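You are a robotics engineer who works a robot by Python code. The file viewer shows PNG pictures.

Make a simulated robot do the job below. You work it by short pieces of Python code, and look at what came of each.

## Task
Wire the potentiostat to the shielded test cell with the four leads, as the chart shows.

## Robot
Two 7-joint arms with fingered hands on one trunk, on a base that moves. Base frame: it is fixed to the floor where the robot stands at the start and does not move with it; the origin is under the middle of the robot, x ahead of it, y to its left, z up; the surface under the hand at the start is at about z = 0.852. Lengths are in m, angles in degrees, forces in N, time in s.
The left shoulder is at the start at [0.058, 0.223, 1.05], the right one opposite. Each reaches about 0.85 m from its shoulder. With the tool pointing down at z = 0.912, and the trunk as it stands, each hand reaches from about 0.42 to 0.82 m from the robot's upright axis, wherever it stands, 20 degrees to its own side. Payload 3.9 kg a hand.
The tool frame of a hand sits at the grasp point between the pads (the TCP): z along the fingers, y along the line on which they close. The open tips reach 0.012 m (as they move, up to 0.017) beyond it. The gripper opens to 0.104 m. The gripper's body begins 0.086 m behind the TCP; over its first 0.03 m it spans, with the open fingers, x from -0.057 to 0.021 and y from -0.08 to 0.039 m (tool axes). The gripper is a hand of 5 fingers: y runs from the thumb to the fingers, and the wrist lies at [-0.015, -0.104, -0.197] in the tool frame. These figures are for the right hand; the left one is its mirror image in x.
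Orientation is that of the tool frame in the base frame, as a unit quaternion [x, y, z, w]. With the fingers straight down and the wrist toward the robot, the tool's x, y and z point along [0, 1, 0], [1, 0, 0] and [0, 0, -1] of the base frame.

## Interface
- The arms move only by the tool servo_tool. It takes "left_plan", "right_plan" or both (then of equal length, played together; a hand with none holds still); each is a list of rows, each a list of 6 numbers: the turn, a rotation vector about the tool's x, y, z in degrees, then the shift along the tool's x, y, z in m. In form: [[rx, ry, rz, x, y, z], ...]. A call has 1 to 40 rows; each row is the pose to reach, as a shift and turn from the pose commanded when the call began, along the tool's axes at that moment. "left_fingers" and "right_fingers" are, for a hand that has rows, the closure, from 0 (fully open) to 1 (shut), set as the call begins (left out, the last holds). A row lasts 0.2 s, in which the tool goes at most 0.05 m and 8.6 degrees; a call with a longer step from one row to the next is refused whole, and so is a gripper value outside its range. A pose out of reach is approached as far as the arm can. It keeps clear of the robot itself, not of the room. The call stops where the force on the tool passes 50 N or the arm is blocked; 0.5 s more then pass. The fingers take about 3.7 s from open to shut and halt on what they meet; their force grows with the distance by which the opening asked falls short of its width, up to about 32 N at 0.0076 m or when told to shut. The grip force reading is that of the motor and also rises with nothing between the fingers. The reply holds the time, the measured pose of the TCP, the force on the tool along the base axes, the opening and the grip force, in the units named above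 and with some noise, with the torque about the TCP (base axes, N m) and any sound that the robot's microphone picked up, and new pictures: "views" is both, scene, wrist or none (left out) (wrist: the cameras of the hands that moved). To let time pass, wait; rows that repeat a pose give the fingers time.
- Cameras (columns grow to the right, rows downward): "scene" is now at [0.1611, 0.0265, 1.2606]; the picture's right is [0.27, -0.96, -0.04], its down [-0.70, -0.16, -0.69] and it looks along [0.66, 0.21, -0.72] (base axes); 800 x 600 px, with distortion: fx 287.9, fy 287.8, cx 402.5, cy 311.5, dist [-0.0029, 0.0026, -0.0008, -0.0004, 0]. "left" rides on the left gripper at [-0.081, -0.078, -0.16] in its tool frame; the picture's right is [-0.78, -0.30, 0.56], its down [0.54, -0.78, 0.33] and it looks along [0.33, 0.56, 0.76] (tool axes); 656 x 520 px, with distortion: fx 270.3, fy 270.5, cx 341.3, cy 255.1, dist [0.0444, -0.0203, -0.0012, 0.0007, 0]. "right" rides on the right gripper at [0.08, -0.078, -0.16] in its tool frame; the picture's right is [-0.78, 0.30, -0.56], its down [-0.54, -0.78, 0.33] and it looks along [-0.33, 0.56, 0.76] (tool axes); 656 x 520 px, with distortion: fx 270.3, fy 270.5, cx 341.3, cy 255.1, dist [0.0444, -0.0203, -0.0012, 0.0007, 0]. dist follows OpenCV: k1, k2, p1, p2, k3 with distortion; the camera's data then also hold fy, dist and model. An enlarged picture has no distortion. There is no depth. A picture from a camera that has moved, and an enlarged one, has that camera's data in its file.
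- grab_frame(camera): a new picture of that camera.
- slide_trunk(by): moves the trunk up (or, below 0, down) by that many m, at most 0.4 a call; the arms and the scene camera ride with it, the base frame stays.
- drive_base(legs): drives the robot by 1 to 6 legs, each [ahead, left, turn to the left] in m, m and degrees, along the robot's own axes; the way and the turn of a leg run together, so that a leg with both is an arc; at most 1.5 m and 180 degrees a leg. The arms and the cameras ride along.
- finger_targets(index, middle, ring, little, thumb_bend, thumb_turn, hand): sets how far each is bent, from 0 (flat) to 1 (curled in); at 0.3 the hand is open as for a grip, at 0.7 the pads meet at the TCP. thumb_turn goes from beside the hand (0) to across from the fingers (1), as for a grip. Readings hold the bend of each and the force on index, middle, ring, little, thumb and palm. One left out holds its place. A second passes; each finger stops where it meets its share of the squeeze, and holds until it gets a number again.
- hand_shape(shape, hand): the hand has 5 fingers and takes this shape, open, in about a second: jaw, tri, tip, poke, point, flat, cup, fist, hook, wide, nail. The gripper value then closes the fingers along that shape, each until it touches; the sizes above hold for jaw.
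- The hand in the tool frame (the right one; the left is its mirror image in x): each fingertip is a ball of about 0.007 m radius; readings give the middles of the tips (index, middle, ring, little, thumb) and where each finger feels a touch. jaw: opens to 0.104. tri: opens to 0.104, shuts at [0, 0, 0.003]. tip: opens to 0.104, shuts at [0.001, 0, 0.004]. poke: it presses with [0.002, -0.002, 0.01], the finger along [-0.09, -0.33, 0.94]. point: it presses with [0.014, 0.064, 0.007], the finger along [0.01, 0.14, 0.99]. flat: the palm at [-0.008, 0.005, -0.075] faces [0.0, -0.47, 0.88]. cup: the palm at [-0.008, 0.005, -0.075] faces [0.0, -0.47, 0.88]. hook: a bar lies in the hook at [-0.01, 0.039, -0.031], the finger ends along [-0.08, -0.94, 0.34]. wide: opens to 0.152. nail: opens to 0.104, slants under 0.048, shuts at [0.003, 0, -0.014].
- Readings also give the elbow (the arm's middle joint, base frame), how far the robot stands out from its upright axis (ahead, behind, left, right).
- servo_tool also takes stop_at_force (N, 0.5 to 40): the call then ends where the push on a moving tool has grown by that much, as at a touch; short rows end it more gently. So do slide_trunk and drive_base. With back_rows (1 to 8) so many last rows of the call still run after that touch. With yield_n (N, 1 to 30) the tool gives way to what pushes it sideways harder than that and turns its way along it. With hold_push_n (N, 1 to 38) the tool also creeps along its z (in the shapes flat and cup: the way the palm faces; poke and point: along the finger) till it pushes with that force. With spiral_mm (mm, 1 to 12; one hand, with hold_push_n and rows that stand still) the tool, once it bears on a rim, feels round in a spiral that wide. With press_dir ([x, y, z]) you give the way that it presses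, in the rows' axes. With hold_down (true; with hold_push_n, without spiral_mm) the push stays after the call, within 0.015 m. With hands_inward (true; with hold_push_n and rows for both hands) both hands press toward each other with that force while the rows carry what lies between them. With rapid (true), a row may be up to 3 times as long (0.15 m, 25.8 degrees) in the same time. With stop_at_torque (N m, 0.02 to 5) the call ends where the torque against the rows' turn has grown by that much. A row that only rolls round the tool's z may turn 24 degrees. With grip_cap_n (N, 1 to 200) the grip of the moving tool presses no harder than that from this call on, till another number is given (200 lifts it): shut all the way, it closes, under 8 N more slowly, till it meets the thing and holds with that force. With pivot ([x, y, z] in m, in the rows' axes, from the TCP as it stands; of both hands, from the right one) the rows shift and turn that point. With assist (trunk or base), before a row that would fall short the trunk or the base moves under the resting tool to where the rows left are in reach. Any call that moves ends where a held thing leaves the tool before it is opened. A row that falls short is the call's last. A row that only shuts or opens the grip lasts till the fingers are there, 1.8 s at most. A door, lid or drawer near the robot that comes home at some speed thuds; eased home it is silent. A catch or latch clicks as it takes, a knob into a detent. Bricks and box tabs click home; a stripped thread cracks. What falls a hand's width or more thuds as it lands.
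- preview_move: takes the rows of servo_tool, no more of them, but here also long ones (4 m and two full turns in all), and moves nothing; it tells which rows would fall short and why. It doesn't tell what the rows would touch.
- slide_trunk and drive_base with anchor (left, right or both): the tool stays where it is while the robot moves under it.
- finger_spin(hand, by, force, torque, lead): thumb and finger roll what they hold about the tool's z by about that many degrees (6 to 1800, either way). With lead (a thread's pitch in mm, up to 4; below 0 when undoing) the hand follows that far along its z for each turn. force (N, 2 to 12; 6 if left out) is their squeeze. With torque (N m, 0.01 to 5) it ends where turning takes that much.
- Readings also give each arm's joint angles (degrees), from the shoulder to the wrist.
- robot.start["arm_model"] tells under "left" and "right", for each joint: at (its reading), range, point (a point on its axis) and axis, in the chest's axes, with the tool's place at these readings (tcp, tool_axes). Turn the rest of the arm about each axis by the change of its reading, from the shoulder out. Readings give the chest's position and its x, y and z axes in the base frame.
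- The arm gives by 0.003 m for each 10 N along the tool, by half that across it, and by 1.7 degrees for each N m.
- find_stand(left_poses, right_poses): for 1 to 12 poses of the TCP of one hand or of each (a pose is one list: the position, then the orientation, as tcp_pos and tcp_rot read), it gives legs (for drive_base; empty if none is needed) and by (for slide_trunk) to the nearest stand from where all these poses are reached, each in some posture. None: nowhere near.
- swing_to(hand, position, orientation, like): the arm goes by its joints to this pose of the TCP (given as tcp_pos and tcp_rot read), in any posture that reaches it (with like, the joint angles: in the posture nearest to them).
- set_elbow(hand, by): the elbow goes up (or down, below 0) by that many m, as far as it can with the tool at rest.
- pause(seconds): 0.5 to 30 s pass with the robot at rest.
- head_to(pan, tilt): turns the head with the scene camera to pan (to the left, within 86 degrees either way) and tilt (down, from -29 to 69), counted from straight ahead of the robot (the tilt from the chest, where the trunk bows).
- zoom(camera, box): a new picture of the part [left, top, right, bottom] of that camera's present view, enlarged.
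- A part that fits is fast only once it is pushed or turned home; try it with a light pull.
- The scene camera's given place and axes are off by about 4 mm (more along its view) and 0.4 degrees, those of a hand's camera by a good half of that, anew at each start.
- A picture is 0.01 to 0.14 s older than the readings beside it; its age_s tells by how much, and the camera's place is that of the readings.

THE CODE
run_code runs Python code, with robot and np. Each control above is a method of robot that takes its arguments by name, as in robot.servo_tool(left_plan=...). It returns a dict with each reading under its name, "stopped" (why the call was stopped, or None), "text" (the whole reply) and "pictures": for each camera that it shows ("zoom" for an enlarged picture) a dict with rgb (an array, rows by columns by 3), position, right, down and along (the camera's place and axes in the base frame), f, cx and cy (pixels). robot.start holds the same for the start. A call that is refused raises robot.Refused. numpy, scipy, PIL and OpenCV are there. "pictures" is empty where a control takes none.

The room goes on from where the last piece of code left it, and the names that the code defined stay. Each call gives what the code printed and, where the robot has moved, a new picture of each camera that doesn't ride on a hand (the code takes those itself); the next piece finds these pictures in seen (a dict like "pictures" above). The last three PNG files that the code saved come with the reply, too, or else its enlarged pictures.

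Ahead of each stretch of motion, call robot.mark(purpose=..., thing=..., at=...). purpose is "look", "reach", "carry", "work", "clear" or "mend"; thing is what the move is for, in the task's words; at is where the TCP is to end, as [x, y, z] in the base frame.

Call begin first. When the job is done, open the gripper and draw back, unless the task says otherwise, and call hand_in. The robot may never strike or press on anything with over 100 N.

Request:
begin()

```text
The code runs in /workdir/runs/start0.
time_s: 0.0
left_tcp_pos: [0.4084, 0.4752, 1.1433]
left_tcp_rot: [0.706, 0.708, -0.001, 0.001]
left_wrist_force: [0.2, 0.1, 0.5]
left_wrist_torque: [-0.04, -0.01, 0.0]
left_grip_width: 0.1036
left_finger_force: 0.1
left_shape: jaw
left_bend: [0.3, 0.3, 0.3, 0.3, 0.3, 0.97]
left_finger forces: [0.0, 0.0, 0.1, 0.0, 0.0, 0.0]
left_fingertips: [[-0.0063, 0.0582, 0.0032], [0.0106, 0.0595, 0.0032], [0.0276, 0.0603, 0.0007], [0.0428, 0.0573, -0.0188], [0.0005, -0.0592, 0.0015]]
left_joint angles: [15.6, 107.8, 32.2, 92.9, 105.0, -89.1, 12.2]
left_elbow: [0.0644, 0.5313, 1.1593]
right_tcp_pos: [0.436, 0.0346, 1.1442]
right_tcp_rot: [0.707, 0.707, -0.002, 0.0]
right_wrist_force: [-0.2, -0.3, 0.8]
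right_wrist_torque: [0.01, -0.01, 0.01]
right_grip_width: 0.1039
right_finger_force: 0.0
right_shape: jaw
right_bend: [0.3, 0.3, 0.3, 0.3, 0.3, 0.97]
right_finger forces: [0.1, 0.0, 0.0, 0.1, 0.0, 0.0]
right_fingertips: [[0.006, 0.0585, 0.0028], [-0.0104, 0.0595, 0.0046], [-0.0275, 0.0593, -0.0002], [-0.0435, 0.0568, -0.0188], [0.001, -0.0587, 0.0025]]
right_joint angles: [135.7, 11.5, -76.2, 92.1, -90.4, 103.6, -99.6]
right_elbow: [0.3172, -0.2693, 1.2433]
trunk travel left (down, up): [-0.174, 0.217]
robot x, y, heading: [0.0017, 0.0016, 0.3]
stands out: [0.512, 0.424, 0.601, 0.331]
chest position: [0.0201, 0.0022, 1.056]
chest axes: [[0.9857, -0.0004, -0.1687], [0.0, 1.0, -0.0022], [0.1687, 0.0021, 0.9857]]
head pan, tilt: [15.6, 36.6]
at 0 s; pictures: scene
```

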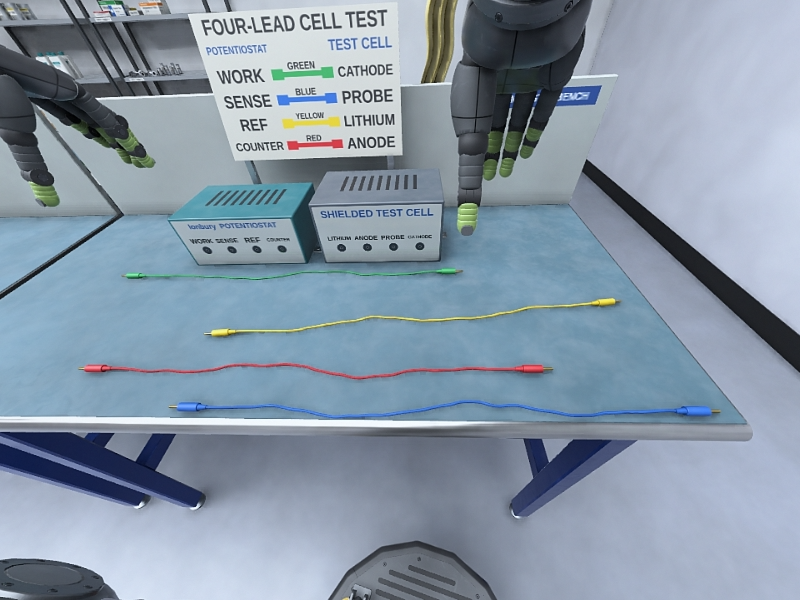

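```python
from PIL import Image
import json
print({k:(v if k not in('pictures','text') else None) for k,v in robot.start.items()})
p=robot.start['pictures']['scene']
print({k:v for k,v in p.items() if k!='rgb'})
z=robot.zoom(camera='scene',box=[160,160,460,290]); Image.fromarray(z['pictures']['zoom']['rgb']).save('a.png')
print({k:v for k,v in z['pictures']['zoom'].items() if k!='rgb'}, z['pictures']['zoom']['rgb'].shape)
z=robot.zoom(camera='scene',box=[180,0,420,180]); Image.fromarray(z['pictures']['zoom']['rgb']).save('b.png')
z=robot.zoom(camera='scene',box=[490,330,590,405]); Image.fromarray(z['pictures']['zoom']['rgb']).save('c.png')
```

```text
{'stopped': None, 'text': None, 'time_s': 0.0, 'left_tcp_pos': [0.4084, 0.4752, 1.1433], 'left_tcp_rot': [0.706, 0.708, -0.001, 0.001], 'left_wrist_force': [0.2, 0.1, 0.5], 'left_wrist_torque': [-0.04, -0.01, 0.0], 'left_grip_width': 0.1036, 'left_finger_force': 0.1, 'left_shape': 'jaw', 'left_bend': [0.3, 0.3, 0.3, 0.3, 0.3, 0.97], 'left_finger forces': [0.0, 0.0, 0.1, 0.0, 0.0, 0.0], 'left_fingertips': [[-0.0063, 0.0582, 0.0032], [0.0106, 0.0595, 0.0032], [0.0276, 0.0603, 0.0007], [0.0428, 0.0573, -0.0188], [0.0005, -0.0592, 0.0015]], 'left_joint angles': [15.6, 107.8, 32.2, 92.9, 105.0, -89.1, 12.2], 'left_elbow': [0.0644, 0.5313, 1.1593], 'right_tcp_pos': [0.436, 0.0346, 1.1442], 'right_tcp_rot': [0.707, 0.707, -0.002, 0.0], 'right_wrist_force': [-0.2, -0.3, 0.8], 'right_wrist_torque': [0.01, -0.01, 0.01], 'right_grip_width': 0.1039, 'right_finger_force': 0.0, 'right_shape': 'jaw', 'right_bend': [0.3, 0.3, 0.3, 0.3, 0.3, 0.97], 'right_finger forces': [0.1, 0.0, 0.0, 0.1, 0.0, 0.0], 'right_fingertips': [[0.006, 0.0585, 0.0028], [-0.0104, 0.0595, 0.0046], [-0.0275, 0.0593, -0.0002], [-0.0435, 0.0568, -0.0188], [0.001, -0.0587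, 0.0025]], 'right_joint angles': [135.7, 11.5, -76.2, 92.1, -90.4, 103.6, -99.6], 'right_elbow': [0.3172, -0.2693, 1.2433], 'trunk travel left (down, up)': [-0.174, 0.217], 'robot x, y, heading': [0.0017, 0.0016, 0.3], 'stands out': [0.512, 0.424, 0.601, 0.331], 'chest position': [0.0201, 0.0022, 1.056], 'chest axes': [[0.9857, -0.0004, -0.1687], [0.0, 1.0, -0.0022], [0.1687, 0.0021, 0.9857]], 'head pan, tilt': [15.6, 36.6], 'pictures': None, 'arm_model': {'left': {'at': [15.55, 107.77, 32.18, 92.89, 105.05, -89.07, 12.16], 'range': [[-66.0, 170.0], [-23.0, 147.0], [-147.0, 147.0], [2.0, 144.0], [-164.0, 164.0], [-115.0, 115.0], [-172.0, 172.0]], 'point': [[0.0388, 0.1513, 0.0008], [0.0388, 0.2208, 0.001], [0.0307, 0.3143, 0.0301], [0.0254, 0.5292, 0.1123], [0.0904, 0.5276, 0.1866], [0.2307, 0.4841, 0.3306], [0.2707, 0.4843, 0.2929]], 'axis': [[0.0004, -1.0, -0.0021], [0.9631, -0.0002, 0.2691], [0.0825, -0.9516, -0.296], [0.7297, 0.26, -0.6324], [-0.6821, 0.2116, -0.7], [-0.1429, -0.9773, -0.1562], [-0.7282, -0.003, 0.6854]], 'slides': [False, False, False, False, False, False, False], 'tcp': [0.367, 0.4698, 0.1538], 'tool_axes': [[-0.0015, 1.0, 0.0029], [0.9856, 0.001, 0.1691], [0.1691, 0.0031, -0.9856]]}, 'right': {'at': [135.68, 11.52, -76.19, 92.1, -90.41, 103.57, -99.57], 'range': [[-66.0, 170.0], [-23.0, 147.0], [-147.0, 147.0], [2.0, 144.0], [-164.0, 164.0], [-115.0, 115.0], [-172.0, 172.0]], 'point': [[0.0389, -0.1558, 0.0002], [0.039, -0.2253, 0.0], [0.1062, -0.2451, 0.0689], [0.2623, -0.2721, 0.2359], [0.2701, -0.1828, 0.2774], [0.2575, 0.0141, 0.3353], [0.2975, 0.0143, 0.2976]], 'axis': [[0.0004, -1.0, -0.0021], [0.7162, 0.0017, -0.6979], [0.684, -0.201, 0.7013], [-0.7286, -0.2355, 0.6431], [-0.0609, 0.9576, 0.2817], [-0.6769, 0.1678, -0.7167], [0.7273, 0.0031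, -0.6863]], 'slides': [False, False, False, False, False, False, False], 'tcp': [0.3936, 0.0298, 0.1585], 'tool_axes': [[-0.0012, 1.0, 0.0033], [0.9858, 0.0006, 0.1679], [0.1679, 0.0034, -0.9858]]}}}
{'position': array([0.1611, 0.0265, 1.2606]), 'right': array([ 0.2657, -0.9631, -0.0434]), 'down': array([-0.7015, -0.1623, -0.694 ]), 'along': array([ 0.6613,  0.2148, -0.7187]), 'f': 287.9, 'cx': 402.5, 'cy': 311.5, 'fy': 287.8, 'dist': array([-0.0029,  0.0026, -0.0008, -0.0004,  0.    ]), 'model': 'radial', 'age_s': 0.032}
{'position': array([0.1611, 0.0265, 1.2606]), 'right': array([ 0.2657, -0.9631, -0.0434]), 'down': array([-0.7015, -0.1623, -0.694 ]), 'along': array([ 0.6613,  0.2148, -0.7187]), 'f': 768.0, 'cx': 646.5, 'cy': 531.3, 'age_s': 0.032} (602, 800, 3)
at 0 s; pictures: a.png, b.png, c.png
```

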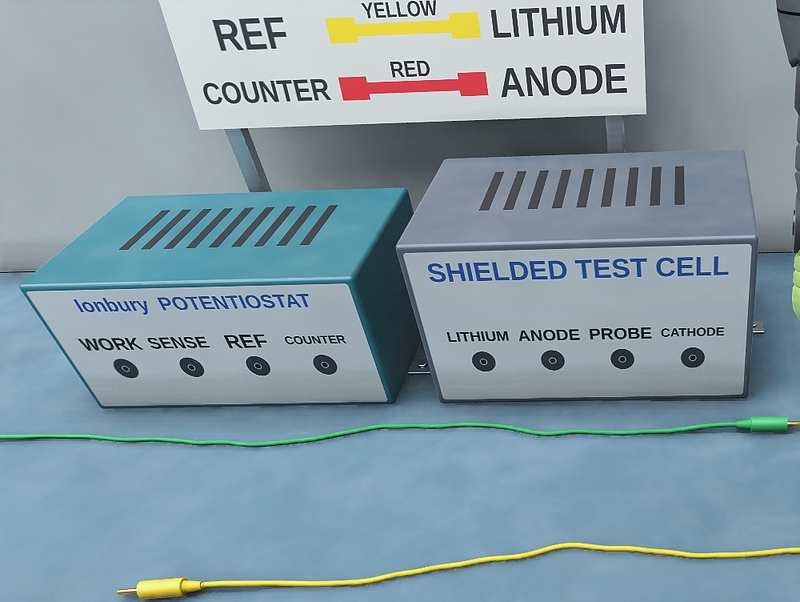

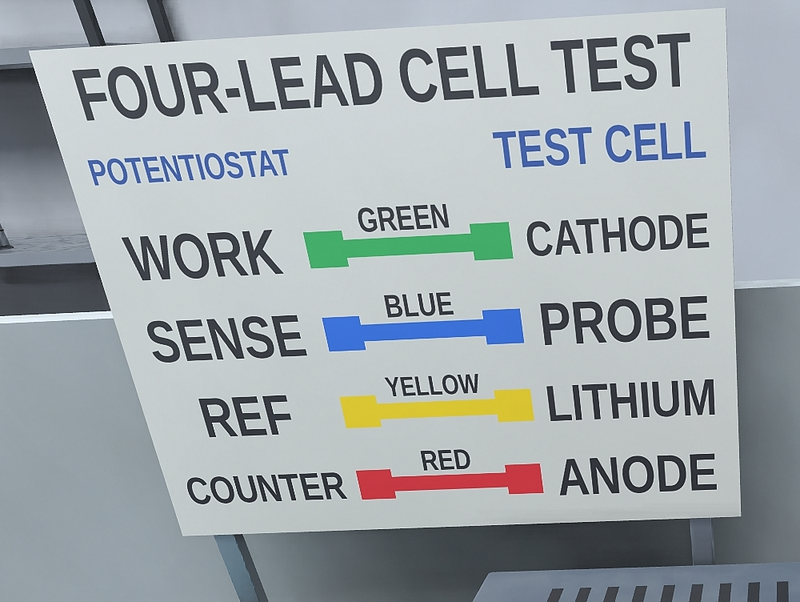

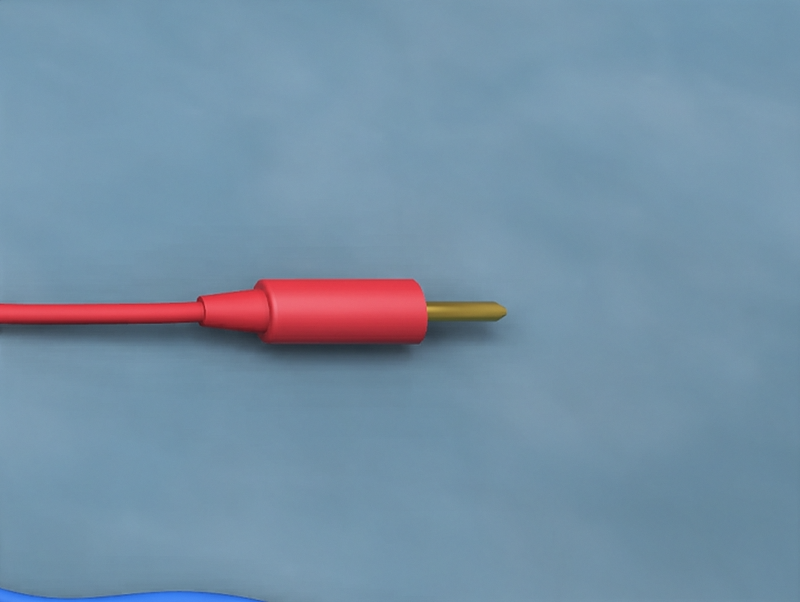

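```python
import cv2
from scipy.spatial.transform import Rotation as Rot, Slerp
np.set_printoptions(precision=4,suppress=True,linewidth=160)
def ray(p,u,v):
    f=p['f']; fy=p.get('fy',f)
    if p.get('dist') is not None:
        K=np.array([[f,0,p['cx']],[0,fy,p['cy']],[0,0,1.]])
        x,y=cv2.undistortPoints(np.array([[[u,v]]],float),K,np.array(p['dist'],float))[0,0]
    else: x,y=(u-p['cx'])/f,(v-p['cy'])/fy
    d=x*np.array(p['right'])+y*np.array(p['down'])+np.array(p['along'])
    return np.array(p['position']),d/np.linalg.norm(d)
def onz(p,u,v,z):
    o,d=ray(p,u,v); return o+d*(z-o[2])/d[2]
def onplane(p,u,v,q,n):
    o,d=ray(p,u,v); return o+d*np.dot(np.array(q)-o,n)/np.dot(d,n)
def proj(p,X):
    X=np.atleast_2d(X)-p['position']
    c=np.stack([X@p['right'],X@p['down'],X@p['along']],1)
    f=p['f']; fy=p.get('fy',f)
    K=np.array([[f,0,p['cx']],[0,fy,p['cy']],[0,0,1.]])
    d=np.array(p['dist'],float) if p.get('dist') is not None else np.zeros(5)
    return cv2.projectPoints(c,np.zeros(3),np.zeros(3),K,d)[0][:,0]
def tri(rays):
    A=np.zeros((3,3));b=np.zeros(3)
    for o,d in rays:
        M=np.eye(3)-np.outer(d,d);A+=M;b+=M@o
    X=np.linalg.solve(A,b)
    return X,[np.linalg.norm(np.cross(X-o,d)) for o,d in rays]
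def save(p,n,s=1):
    im=Image.fromarray(p['rgb'])
    if s!=1: im=im.resize((int(im.width*s),int(im.height*s)),Image.LANCZOS)
    im.save(n)
def zm(cam,box): return robot.zoom(camera=cam,box=[int(round(b)) for b in box])['pictures']['zoom']
def grab(cam): return robot.grab_frame(camera=cam)['pictures'][cam]
L0=grab('left');R0=grab('right');S0=grab('scene')
save(L0,'a.png');save(R0,'b.png')
for nm,(u,v) in dict(gL=(133,275),gR=(449,271),yL=(220,333),yR=(605,302),rL=(95,369),rR=(533,369),bL=(188,406),bR=(697,411),potBL=(198,264),potBR=(308,263),celBL=(326,262),celBR=(440,261),edge1=(0,418),edge2=(745,424),back1=(123,215),back2=(570,205)).items():
    print(nm,onz(S0,u,v,0.858 if len(nm)==2 else 0.852))
```

```text
gL [0.5028 0.8009 0.858 ]
gR [0.6758 0.0791 0.858 ]
yL [0.3995 0.467  0.858 ]
yR [ 0.6439 -0.2275  0.858 ]
rL [0.2787 0.6266 0.858 ]
rR [ 0.4554 -0.0905  0.858 ]
bL [0.2634 0.4134 0.858 ]
bR [ 0.4378 -0.3057  0.858 ]
potBL [0.58   0.6857 0.852 ]
potBR [0.6425 0.4146 0.852 ]
celBL [0.6555 0.373  0.852 ]
celBR [0.7164 0.1064 0.852 ]
edge1 [0.1758 0.6932 0.852 ]
edge2 [ 0.4364 -0.3635  0.852 ]
back1 [0.7473 1.1312 0.852 ]
back2 [ 1.063  -0.2134  0.852 ]
at 0 s; pictures: a.png, b.png
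```

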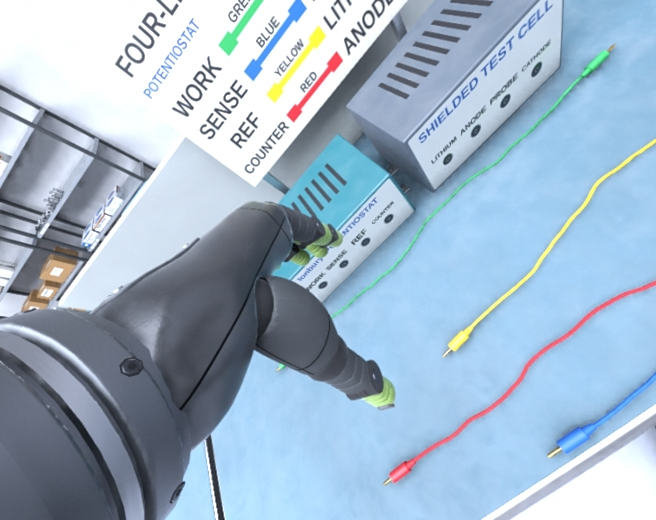

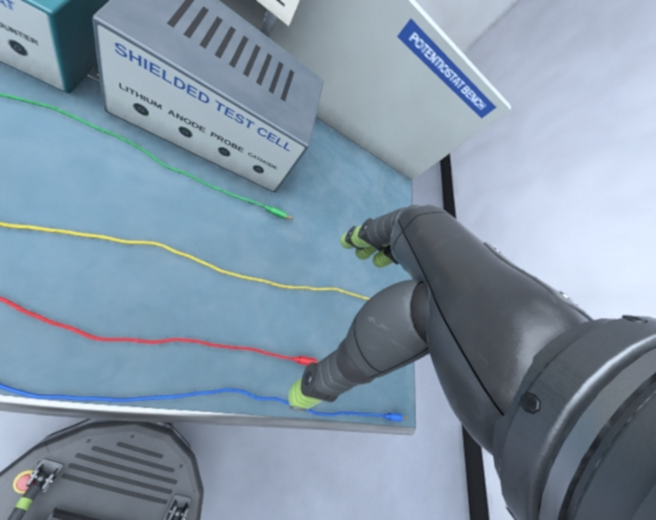

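```python
Zs_p=zm('scene',[185,205,305,295]);Zs_c=zm('scene',[320,200,440,290])
Zl_c=zm('left',[420,40,570,190]);Zl_p=zm('left',[300,190,420,310]);Zr_c=zm('right',[115,70,285,200])
save(Zs_p,'a.png');save(Zs_c,'b.png');save(Zl_c,'c.png')
```

```text
at 0 s; pictures: a.png, b.png, c.png
```

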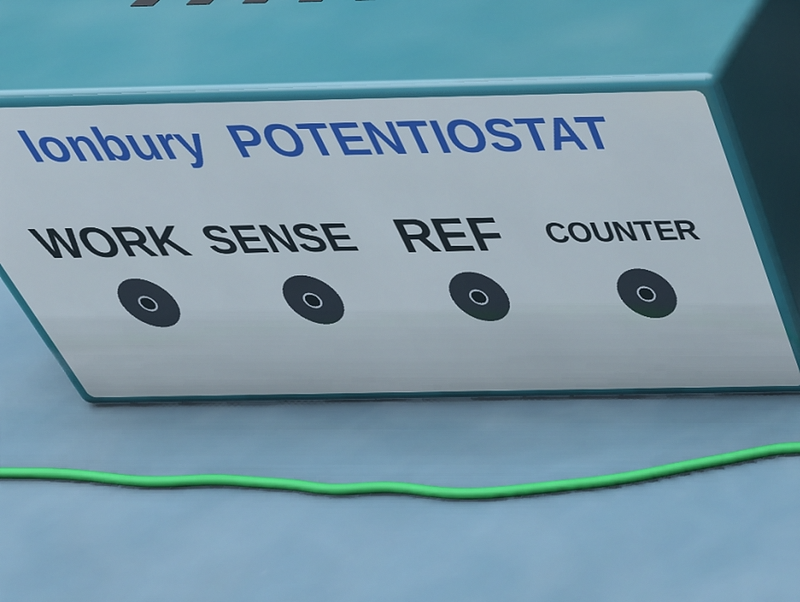

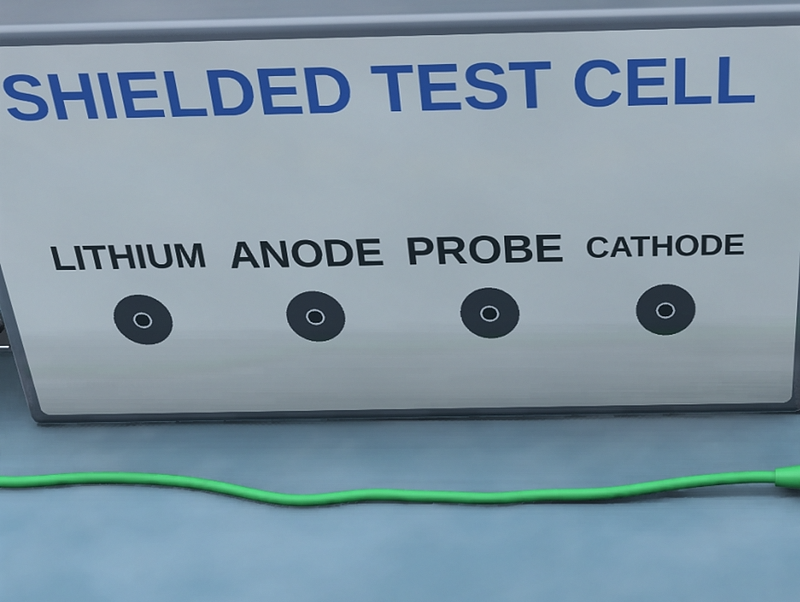

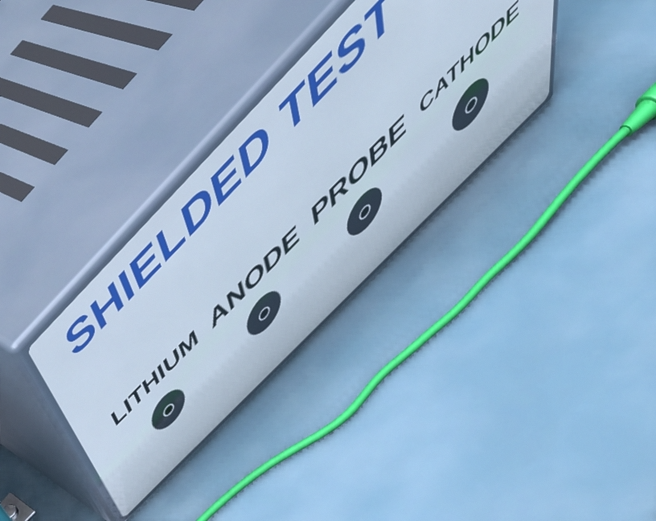

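```python
save(Zl_p,'a.png');save(Zr_c,'b.png')
```

```text
at 0 s; pictures: a.png, b.png
```

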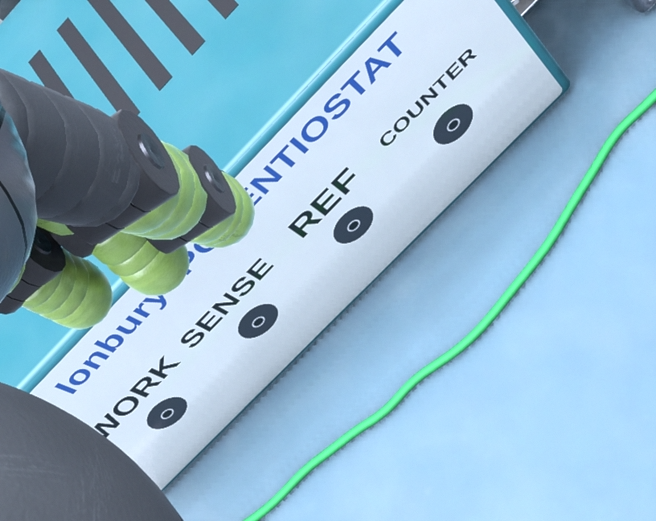

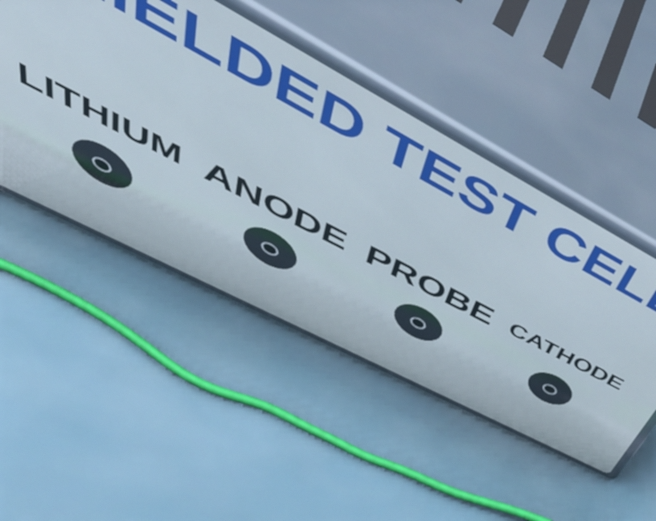

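```python
obs={'WORK':[(Zs_p,148,303),(Zl_p,167,413)],'SENSE':[(Zs_p,313,300),(Zl_p,258,321)],'REF':[(Zs_p,479,297),(Zl_p,353,225)],'COUNTER':[(Zs_p,646,294),(Zl_p,453,124)],
'LITHIUM':[(Zs_c,143,320),(Zl_c,168,410),(Zr_c,102,164)],'ANODE':[(Zs_c,315.5,316.5),(Zl_c,263.5,313),(Zr_c,270,248)],'PROBE':[(Zs_c,489.5,313.5),(Zl_c,364,211.5),(Zr_c,418,322.5)],'CATHODE':[(Zs_c,665.5,310),(Zl_c,470,104.5),(Zr_c,550,389)]}
SK={}
for k,v in obs.items():
    X,e=tri([ray(*o) for o in v]);SK[k]=X;print(k,X,np.array(e))
    if len(v)==3: print('   LR',tri([ray(*o) for o in v[1:]]),'SL',tri([ray(*o) for o in v[:2]])[0])
pl=dict(gL=(133,275),gR=(449,271),yL=(220,333),yR=(605,302),rL=(95,369),rR=(533,369),bL=(188,406),bR=(697,411))
ZP={k:zm('scene',[u-33,v-25,u+33,v+25]) for k,(u,v) in pl.items()}
def mosaic(ims,n,cols=2):
    rows=[np.hstack(ims[i:i+cols]) for i in range(0,len(ims),cols)]
    Image.fromarray(np.vstack(rows)).save(n)
mosaic([ZP[k]['rgb'][200:400] for k in pl],'a.png')
print([ (ZP[k]['f'],ZP[k]['rgb'].shape) for k in pl])
```

```text
WORK [0.5892 0.6346 0.8954] [0.0031 0.0031]
SENSE [0.603  0.5759 0.8958] [0.0032 0.0032]
REF [0.6167 0.5176 0.8962] [0.0032 0.0032]
COUNTER [0.63   0.459  0.8969] [0.0034 0.0034]
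LITHIUM [0.6634 0.3237 0.897 ] [0.0038 0.0028 0.001 ]
   LR (array([0.6635, 0.3226, 0.8996]), [np.float64(0.0006829444973070633), np.float64(0.0006829444973071126)]) SL [0.6622 0.3237 0.8976]
ANODE [0.6773 0.2656 0.8974] [0.004  0.0029 0.0011]
   LR (array([0.6776, 0.2646, 0.8997]), [np.float64(0.0007791609371067743), np.float64(0.0007791609371066572)]) SL [0.6759 0.2659 0.898 ]
PROBE [0.6911 0.2077 0.8975] [0.0041 0.003  0.0012]
   LR (array([0.6916, 0.2066, 0.8996]), [np.float64(0.0008715945977849424), np.float64(0.0008715945977847163)]) SL [0.6897 0.2081 0.8981]
CATHODE [0.7049 0.1496 0.8976] [0.0041 0.0029 0.0014]
   LR (array([0.7058, 0.1485, 0.8992]), [np.float64(0.000959165379408666), np.float64(0.0009591653794085519)]) SL [0.7036 0.1504 0.8983]
[(3456.7, (602, 800, 3)), (3462.5, (602, 800, 3)), (3456.7, (602, 800, 3)), (3456.7, (602, 800, 3)), (3456.7, (602, 800, 3)), (3451.0, (602, 800, 3)), (3456.7, (602, 800, 3)), (3456.7, (602, 800, 3))]
at 0 s; pictures: a.png
```

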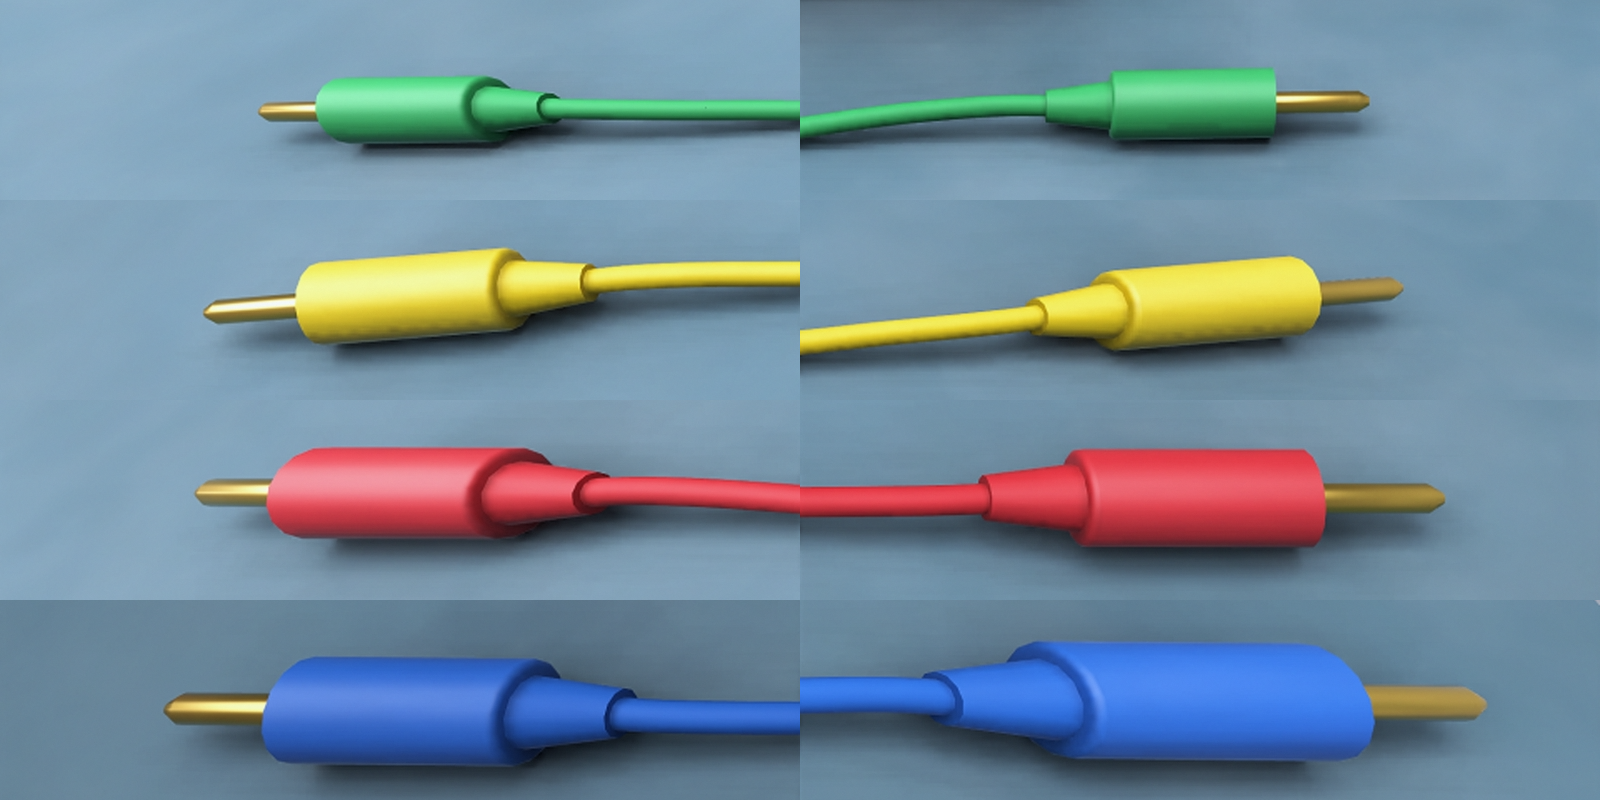

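```python
pp={'gL':[(258,111),(549,108)],'gR':[(1370-800,100),(1046-800,106)],'yL':[(203,313-200),(592,281-200)],'yR':[(1404-800,288-200),(1036-800,317-200)],
'rL':[(194,493-400),(593,492-400)],'rR':[(1446-800,498-400),(984-800,498-400)],'bL':[(163,709-600),(622,713-600)],'bR':[(1488-800,705-600),(940-800,697-600)]}
for k,(t,b) in pp.items():
    T=onz(ZP[k],t[0],t[1]+200,0.8585);B=onz(ZP[k],b[0],b[1]+200,0.8585)
    print(k,T,B,np.linalg.norm(T-B),np.degrees(np.arctan2(*(T-B)[1::-1])))
p=ZP['gR']
for u in (246,312,476,570): print(np.linalg.norm(onz(p,u,302,.8585)-onz(p,570,300,.8585)))
o,d=ray(p,400,269);o,d2=ray(p,400,338);print('dia',np.linalg.norm(d-d2)*np.linalg.norm(onz(p,400,303,.8585)-o))
ZL={k:zm('left',[u-30,v-24,u+30,v+24]) for k,(u,v) in dict(gR=(599,61),yL=(458,342),rL=(400,472),bL=(572,440)).items()}
ZR={k:zm('right',[u-30,v-24,u+30,v+24]) for k,(u,v) in dict(gR=(279,213),bR=(392,416),rR=(305,361),C=(30,45)).items()}
mosaic([ZL[k]['rgb'] for k in ZL],'a.png');mosaic([ZR[k]['rgb'] for k in ZR],'b.png');print(ZL['gR']['rgb'].shape)
```

```text
gL [0.4934 0.826  0.8585] [0.5072 0.7671 0.8585] 0.060507967218979504 103.2301851476314
gR [0.682  0.0487 0.8585] [0.6676 0.1064 0.8585] 0.0594565204809927 -76.0381532968583
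yL [0.3897 0.4957 0.8585] [0.4099 0.4387 0.8585] 0.060437117061625134 109.52842815514397
yR [ 0.6533 -0.2583  0.8585] [ 0.6337 -0.2019  0.8585] 0.05969968808257977 -70.74215612014645
rL [0.2721 0.6575 0.8585] [0.2868 0.5988 0.8585] 0.060538223951603985 103.98038625004376
rR [ 0.4631 -0.1213  0.8585] [ 0.4487 -0.063   0.8585] 0.06006296483570572 -76.17335188794063
bL [0.2547 0.4424 0.8585] [0.2691 0.3834 0.8585] 0.06067690242458686 103.72615262627873
bR [ 0.4447 -0.3358  0.8585] [ 0.4308 -0.2773  0.8585] 0.060093887453297246 -76.64810889565686
0.05940245943606007
0.04725175256210291
0.017202015526991053
0.0005942624721003599
dia 0.012629550976029278
(521, 656, 3)
at 0 s; pictures: a.png, b.png
```

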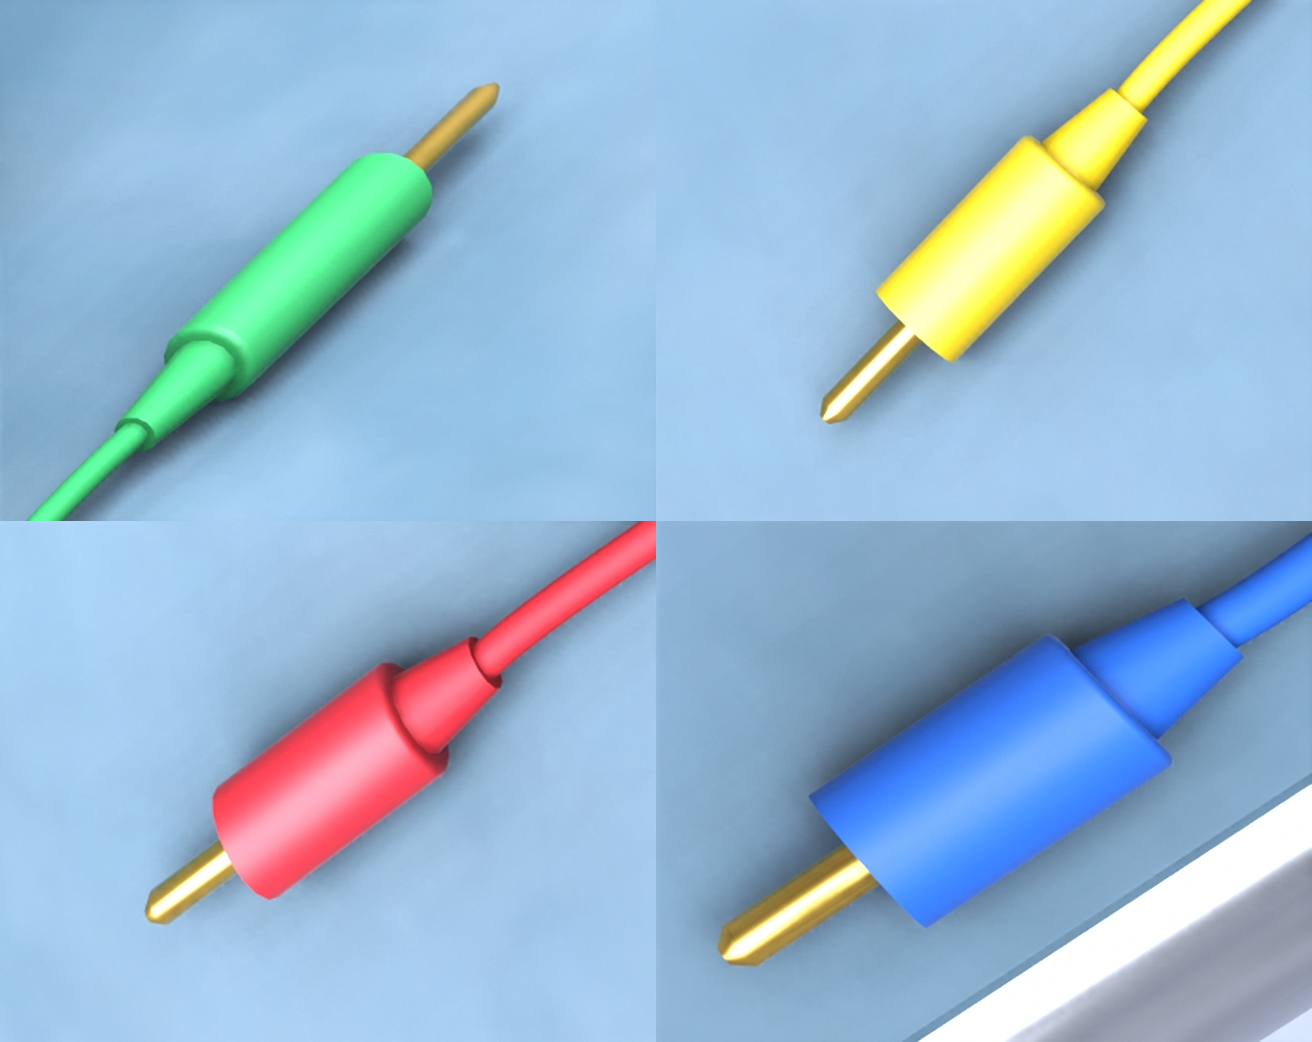

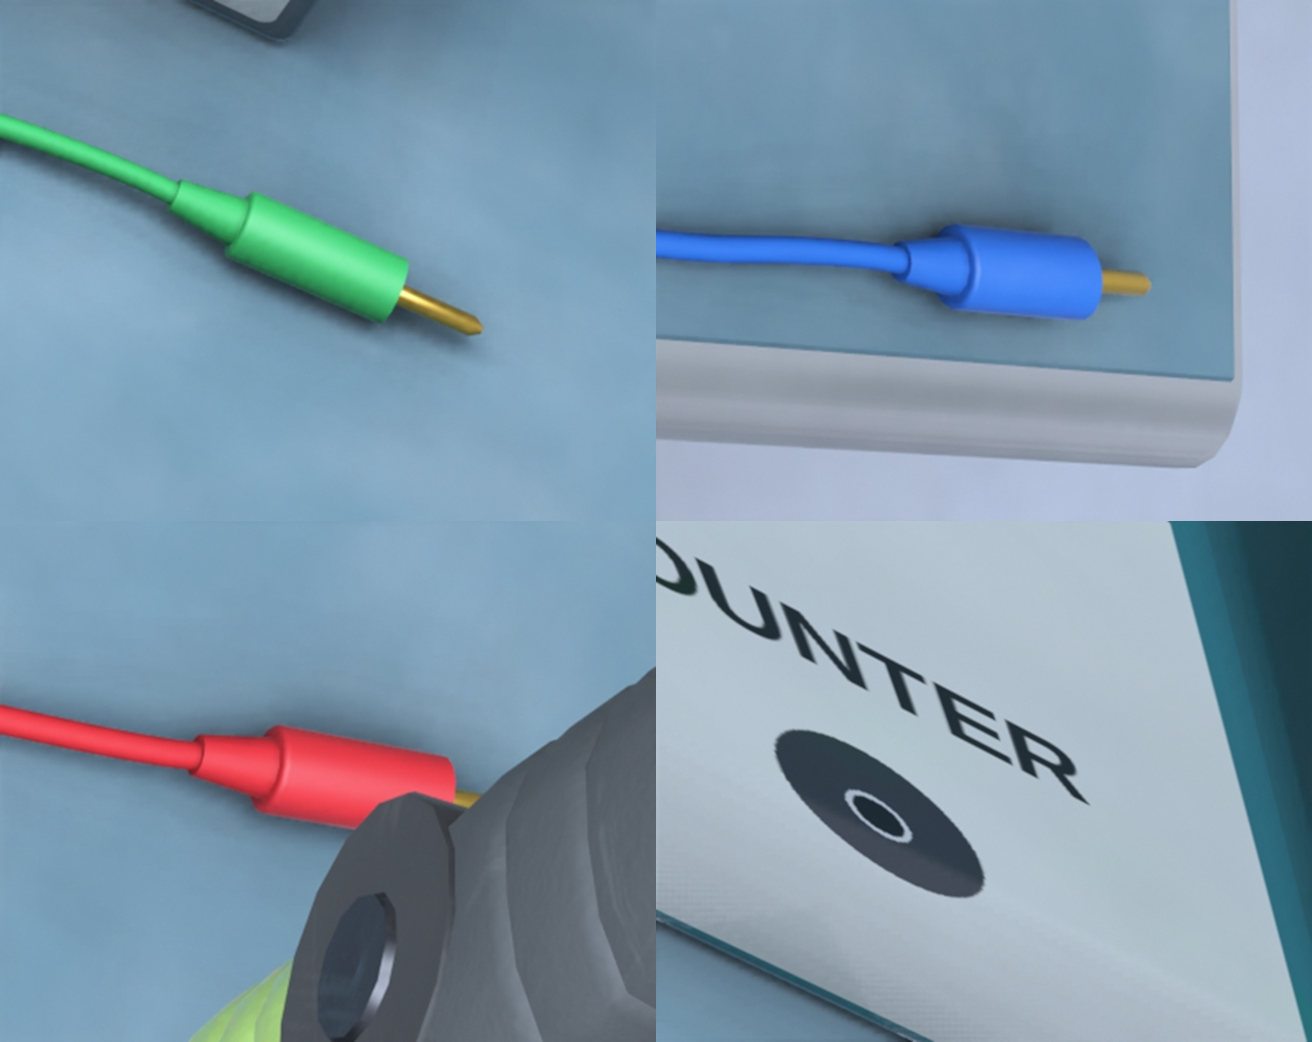

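```python
from scipy.optimize import least_squares
for p in [Zs_p,Zs_c,S0]+list(ZP.values()): p['cam']='scene'
for p in [Zl_p,Zl_c,L0]+list(ZL.values()): p['cam']='left'
for p in [Zr_c,R0]+list(ZR.values()): p['cam']='right'
def zm(cam,box):
    p=robot.zoom(camera=cam,box=[int(round(b)) for b in box])['pictures']['zoom'];p['cam']=cam;return p
def grab(cam):
    p=robot.grab_frame(camera=cam)['pictures'][cam];p['cam']=cam;return p
CAL={c:np.zeros(6) for c in('scene','left','right')}
def cal(p,C=None):
    c=(C or CAL)[p['cam']]
    M=np.stack([p['right'],p['down'],p['along']],1)
    M2=M@Rot.from_rotvec(c[3:]).as_matrix()
    q=dict(p);q['position']=p['position']+M@c[:3];q['right'],q['down'],q['along']=M2.T
    return q
OBS=[(k,)+o for k,v in obs.items() for o in v]
OBS+=[('COUNTER',ZR['C'],878.5-656,816-521)]
for k,(t,b) in pp.items(): OBS+=[(k+'t',ZP[k],t[0],t[1]+200),(k+'b',ZP[k],b[0],b[1]+200)]
OBS+=[('gRt',ZL['gR'],497,85),('gRb',ZL['gR'],136,435),('yLt',ZL['yL'],825-656,421),('yLb',ZL['yL'],1131-656,104),('rLt',ZL['rL'],149,919-521),('rLb',ZL['rL'],486,663-521),('bLt',ZL['bL'],723-656,957-521),('bLb',ZL['bL'],1214-656,628-521),
('gRt',ZR['gR'],483,329),('gRb',ZR['gR'],175,196),('bRt',ZR['bR'],1152-656,284),('bRb',ZR['bR'],903-656,262),('rRb',ZR['rR'],197,755-521)]
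names=['WORK','SENSE','REF','COUNTER','LITHIUM','ANODE','PROBE','CATHODE']
PT=dict(SK)
for k,(t,b) in pp.items():
    PT[k+'t']=onz(ZP[k],t[0],t[1]+200,0.8585);PT[k+'b']=onz(ZP[k],b[0],b[1]+200,0.8585)
FLAT=[k for k in PT if k not in names]
ZT=[0.8585,0.001]
def bundle(verbose=True):
    keys=list(PT);cams=list(CAL)
    def unpack(x):
        C={c:x[6*i:6*i+6] for i,c in enumerate(cams)}
        P={k:x[19+3*i:22+3*i] for i,k in enumerate(keys)}
        return C,x[18],P
    pre=[]
    for k,p,u,v in OBS:
        M=np.stack([p['right'],p['down'],p['along']],1);o,d=ray(p,u,v)
        pre.append((k,p['cam'],o,M,np.linalg.solve(M,d)))
    def res(x):
        C,z,P=unpack(x);r=[]
        RC={c:Rot.from_rotvec(C[c][3:]).as_matrix() for c in cams}
        for k,c,o,M,dc in pre:
            r+=list(np.cross(P[k]-o-M@C[c][:3],M@RC[c]@dc)/0.0004)
        for c in cams:
            s=1 if c=='scene' else .6
            r+=list(C[c][:3]/(0.003*s))+list(C[c][3:]/(0.005*s))
        r+=[(P[k][2]-z)/0.0003 for k in FLAT]+[(z-ZT[0])/ZT[1]]
        zs=np.array([P[k][2] for k in names]);r+=list((zs-zs.mean())/0.0002)
        return np.array(r)
    x0=np.concatenate([CAL[c] for c in cams]+[[ZT[0]]]+[PT[k] for k in keys])
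    s=least_squares(res,x0,x_scale=0.001);C,z,P=unpack(s.x)
    CAL.update(C);PT.update(P)
    e=np.linalg.norm(s.fun[:3*len(OBS)].reshape(-1,3),axis=1)*0.4
    if verbose:
        print('rms mm',np.sqrt((e**2).mean()),'max',e.max(),OBS[e.argmax()][0],'z',z)
        for c in cams: print(c,C[c][:3]*1000,np.degrees(C[c][3:]))
    return e
bundle()
A=np.array([PT[k] for k in names]);d=np.linalg.svd(A[:,:2]-A[:,:2].mean(0))[2][0];d*=np.sign(d[1])
Lv=np.array([d[0],d[1],0]);Nv=np.array([d[1],-d[0],0]);Zv=np.array([0,0,1.]);B=np.stack([Nv,Lv,Zv],1)
print('heading',np.degrees(np.arctan2(Nv[1],Nv[0])))
for k in PT: print(k,PT[k]@B)
s=cal(S0)
for nm,uv in dict(potTL=(168,221),potTR=(292,216),celTL=(309,205),celTR=(443,202)).items(): print(nm,onplane(s,*uv,PT['ANODE'],Nv)@B)
for nm,uv,z in [('rim',(400,437),.84),('basefront',(410,542),.25),('legR',(517,513),0),('legL',(197,505),0),('legL2',(143,503),0)]: print(nm,onz(s,*uv,z)@B)
```

```text
rms mm 0.11767169034781828 max 0.22568675656695697 yLb z 0.8587904060185552
scene [ 1.8038  0.786  -2.4431] [0.3261 0.2198 0.0141]
left [-0.1259  0.806   0.7399] [-0.0762  0.0615 -0.0076]
right [-0.1591 -0.464   0.8549] [ 0.0027  0.0692 -0.0449]
heading 13.628325699081772
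WORK [0.7225 0.4763 0.8967]
SENSE [0.7225 0.4164 0.8967]
REF [0.7225 0.3566 0.8967]
COUNTER [0.7224 0.2967 0.8967]
LITHIUM [0.7225 0.1571 0.8967]
ANODE [0.7226 0.0972 0.8967]
PROBE [0.7225 0.0373 0.8967]
CATHODE [ 0.7224 -0.0226  0.8967]
gLt [0.679  0.6856 0.8588]
gLb [0.6786 0.625  0.8588]
gRt [ 0.6789 -0.1189  0.8588]
gRb [ 0.6787 -0.0588  0.8587]
yLt [0.4982 0.3876 0.8588]
yLb [0.5042 0.3276 0.8588]
yRt [ 0.5772 -0.4132  0.8588]
yRb [ 0.5713 -0.353   0.8588]
rLt [0.4218 0.5723 0.8588]
rLb [0.422  0.512  0.8588]
rRt [ 0.4227 -0.2322  0.8588]
rRb [ 0.4226 -0.1717  0.8588]
bLt [0.3535 0.3671 0.8588]
bLb [0.3535 0.3069 0.8587]
bRt [ 0.3533 -0.4376  0.8588]
bRb [ 0.3535 -0.377   0.8588]
potTL [0.7226 0.5231 0.9725]
potTR [0.7226 0.2471 0.9772]
celTL [0.7226 0.2042 1.0002]
celTR [ 0.7226 -0.0687  0.9991]
rim [0.3197 0.0112 0.84  ]
basefront [0.2582 0.009  0.25  ]
legR [ 0.3734 -0.3691  0.    ]
legL [0.3732 0.8237 0.    ]
legL2 [0.3755 1.0388 0.    ]
at 0 s; pictures: none, as the robot has not moved
```

```python
AM=robot.start['arm_model']
def fk(h,q):
    m=AM[h];R=np.eye(3);t=np.zeros(3);pts=[]
    for i in range(7):
        p=np.array(m['point'][i]);a=np.array(m['axis'][i]);a=a/np.linalg.norm(a)
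        pts.append(R@p+t)
        Ri=Rot.from_rotvec(a*np.radians(q[i]-m['at'][i])).as_matrix()
        t=R@(p-Ri@p)+t;R=R@Ri
    return R@np.array(m['tcp'])+t,R@np.array(m['tool_axes']).T,np.array(pts)
def Rtool(h,yaw,th):
    # yaw: pin direction in bench frame (0 = into the boxes, 90 = left); th: lean back over the cord
    d=np.array([np.cos(np.radians(yaw)),np.sin(np.radians(yaw)),0]);t=np.radians(th)
    z=np.sin(t)*d-np.cos(t)*Zv;x=np.cos(t)*d+np.sin(t)*Zv
    if h=='right':x=-x
    return np.stack([x,np.cross(z,x),z],1)
def ik(h,P,R,cp,cR,q0,w=0.0005):
    Pc=cR.T@(P-cp);Rc=cR.T@R;lo,hi=np.array(AM[h]['range']).T
    def f(q):
        p,r,_=fk(h,q);return np.concatenate([(p-Pc)*10,Rot.from_matrix(Rc.T@r).as_rotvec()*2,w*(q-q0)])
    s=least_squares(f,np.clip(q0,lo+1,hi-1),bounds=(lo,hi));p,r,pts=fk(h,s.x)
    return s.x,np.linalg.norm(s.fun[:6]),pts@cR.T+cp
cR0=np.array(robot.start['chest axes']).T
tasks={'left':[('gL','WORK'),('yL','REF'),('rL','COUNTER'),('bL','SENSE')],'right':[('gR','CATHODE'),('yR','LITHIUM'),('rR','ANODE'),('bR','PROBE')]}
for dz in (0,0.12):
  cp=np.array([0.02,0.17,1.056+dz]);print('dz',dz)
  for h in tasks:
    q=np.array(AM[h]['at'])
    for k,s_ in tasks[h]:
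        t=PT[k+'t']@B;b=PT[k+'b']@B;d=(t-b)/np.linalg.norm(t-b)
        for nm,P,R in [(k,t-0.037*d,Rtool(h,np.degrees(np.arctan2(d[1],d[0])),45)),(s_,PT[s_]@B-[.02,0,0],Rtool(h,0,45))]:
            q,e,pts=ik(h,P,R,cp,cR0,q);print(h,nm,q.round(0),round(e,3),'elbow',pts[3].round(2),'wrist',pts[5].round(2))
```

```text
dz 0
left gL [-55. 144.  33.  72.  58. -49.  43.] 0.001 elbow [0.31 0.58 1.15] wrist [0.57 0.52 1.01]
left WORK [-49. 144.  21.  67.  26.  39.  29.] 0.001 elbow [0.3  0.58 1.17] wrist [0.57 0.58 1.05]
left yL [ -66.  147.   70.  118.   53. -103.   72.] 0.419 elbow [0.34 0.55 1.11] wrist [0.39 0.27 1.03]
left REF [-66. 138.  65.  77. 134. -27. -95.] 0.007 elbow [0.31 0.6  1.11] wrist [0.57 0.46 1.05]
left rL [ -66.  115.   64.  138.   35. -103.   57.] 0.003 elbow [0.21 0.68 1.08] wrist [0.32 0.41 1.01]
left COUNTER [-66. 144.  65.  78. 123. -23. -81.] 0.008 elbow [0.33 0.57 1.11] wrist [0.57 0.4  1.05]
left bL [ -66.  147.   75.  143.   63. -114.   89.] 0.52 elbow [0.34 0.55 1.12] wrist [0.26 0.27 1.04]
left SENSE [-52. 142.  36.  73.   6.  28.  44.] 0.003 elbow [0.3  0.58 1.16] wrist [0.57 0.52 1.05]
right gR [ 112.   20. -119.   74. -128.   79. -132.] 0.0 elbow [ 0.37 -0.15  1.11] wrist [0.57 0.05 1.01]
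right CATHODE [ 130.   31. -147.   76. -164.  -22. -139.] 0.002 elbow [ 0.31 -0.22  1.18] wrist [ 0.57 -0.13  1.05]
right yR [ 136.   64. -147.   97. -140.   52. -143.] 0.001 elbow [ 0.19 -0.34  1.13] wrist [ 0.46 -0.26  1.01]
right LITHIUM [ 129.    8. -146.   74. -147.  -10. -138.] 0.002 elbow [ 0.35 -0.09  1.19] wrist [0.57 0.05 1.05]
right rR [ 140.   52. -147.  138. -138.   91. -107.] 0.001 elbow [ 0.23 -0.31  1.17] wrist [ 0.32 -0.07  1.01]
right ANODE [ 128.   18. -143.   77. -164.  -12. -130.] 0.002 elbow [ 0.34 -0.15  1.19] wrist [ 0.57 -0.01  1.05]
right bR [ 113.  111. -109.  132. -152.   69. -162.] 0.001 elbow [-0.04 -0.37  1.02] wrist [ 0.25 -0.27  1.01]
right PROBE [ 129.   25. -145.   78. -164.  -16. -135.] 0.003 elbow [ 0.33 -0.18  1.18] wrist [ 0.57 -0.07  1.05]
dz 0.12
left gL [-66. 147.  25.  70.  47. -40.  63.] 0.161 elbow [0.33 0.56 1.22] wrist [0.56 0.53 1.02]
left WORK [-66. 144.  26.  61.  36.  36.  13.] 0.002 elbow [0.32 0.58 1.22] wrist [0.57 0.58 1.05]
left yL [-66. 147.  52. 118.  47. -83.  83.] 0.746 elbow [0.34 0.56 1.23] wrist [0.39 0.31 1.07]
left REF [-66. 147.  39.  75.  31.  16.  16.] 0.097 elbow [0.34 0.56 1.22] wrist [0.56 0.46 1.05]
left rL [-66. 131.  34. 129.  25. -92.  84.] 0.002 elbow [0.28 0.63 1.21] wrist [0.32 0.41 1.01]
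left COUNTER [-66. 147.  44.  82.  28.   7.  19.] 0.328 elbow [0.34 0.56 1.23] wrist [0.55 0.42 1.06]
left bL [-66. 147.  50. 141.  47. -94.  97.] 0.823 elbow [0.34 0.56 1.23] wrist [0.27 0.3  1.08]
left SENSE [-66. 146.  33.  68.  33.  26.  15.] 0.004 elbow [0.33 0.57 1.22] wrist [0.57 0.52 1.05]
right gR [ 100.   16. -124.   66. -135.   73. -123.] 0.001 elbow [ 0.38 -0.13  1.16] wrist [0.57 0.05 1.01]
right CATHODE [ 110.   34. -136.   72. -164.  -17. -152.] 0.001 elbow [ 0.34 -0.23  1.21] wrist [ 0.57 -0.13  1.05]
right yR [ 113.   61. -140.   90. -156.   48. -126.] 0.001 elbow [ 0.23 -0.33  1.19] wrist [ 0.46 -0.26  1.01]
right LITHIUM [ 109.   13. -134.   70. -164.   -2. -139.] 0.001 elbow [ 0.38 -0.11  1.21] wrist [0.57 0.05 1.05]
right rR [ 115.   47. -147.  129. -154.   91.  -94.] 0.001 elbow [ 0.29 -0.29  1.21] wrist [ 0.32 -0.07  1.01]
right ANODE [ 109.   21. -133.   73. -164.   -5. -144.] 0.002 elbow [ 0.37 -0.16  1.21] wrist [ 0.57 -0.01  1.05]
right bR [ 145.  123. -147.  124. -164.   61. -171.] 0.163 elbow [-0.05 -0.34  1.04] wrist [ 0.25 -0.29  1.02]
right PROBE [ 110.   27. -136.   73. -157.  -11. -154.] 0.002 elbow [ 0.35 -0.19  1.21] wrist [ 0.57 -0.07  1.05]
at 0 s; pictures: none, as the robot has not moved
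```

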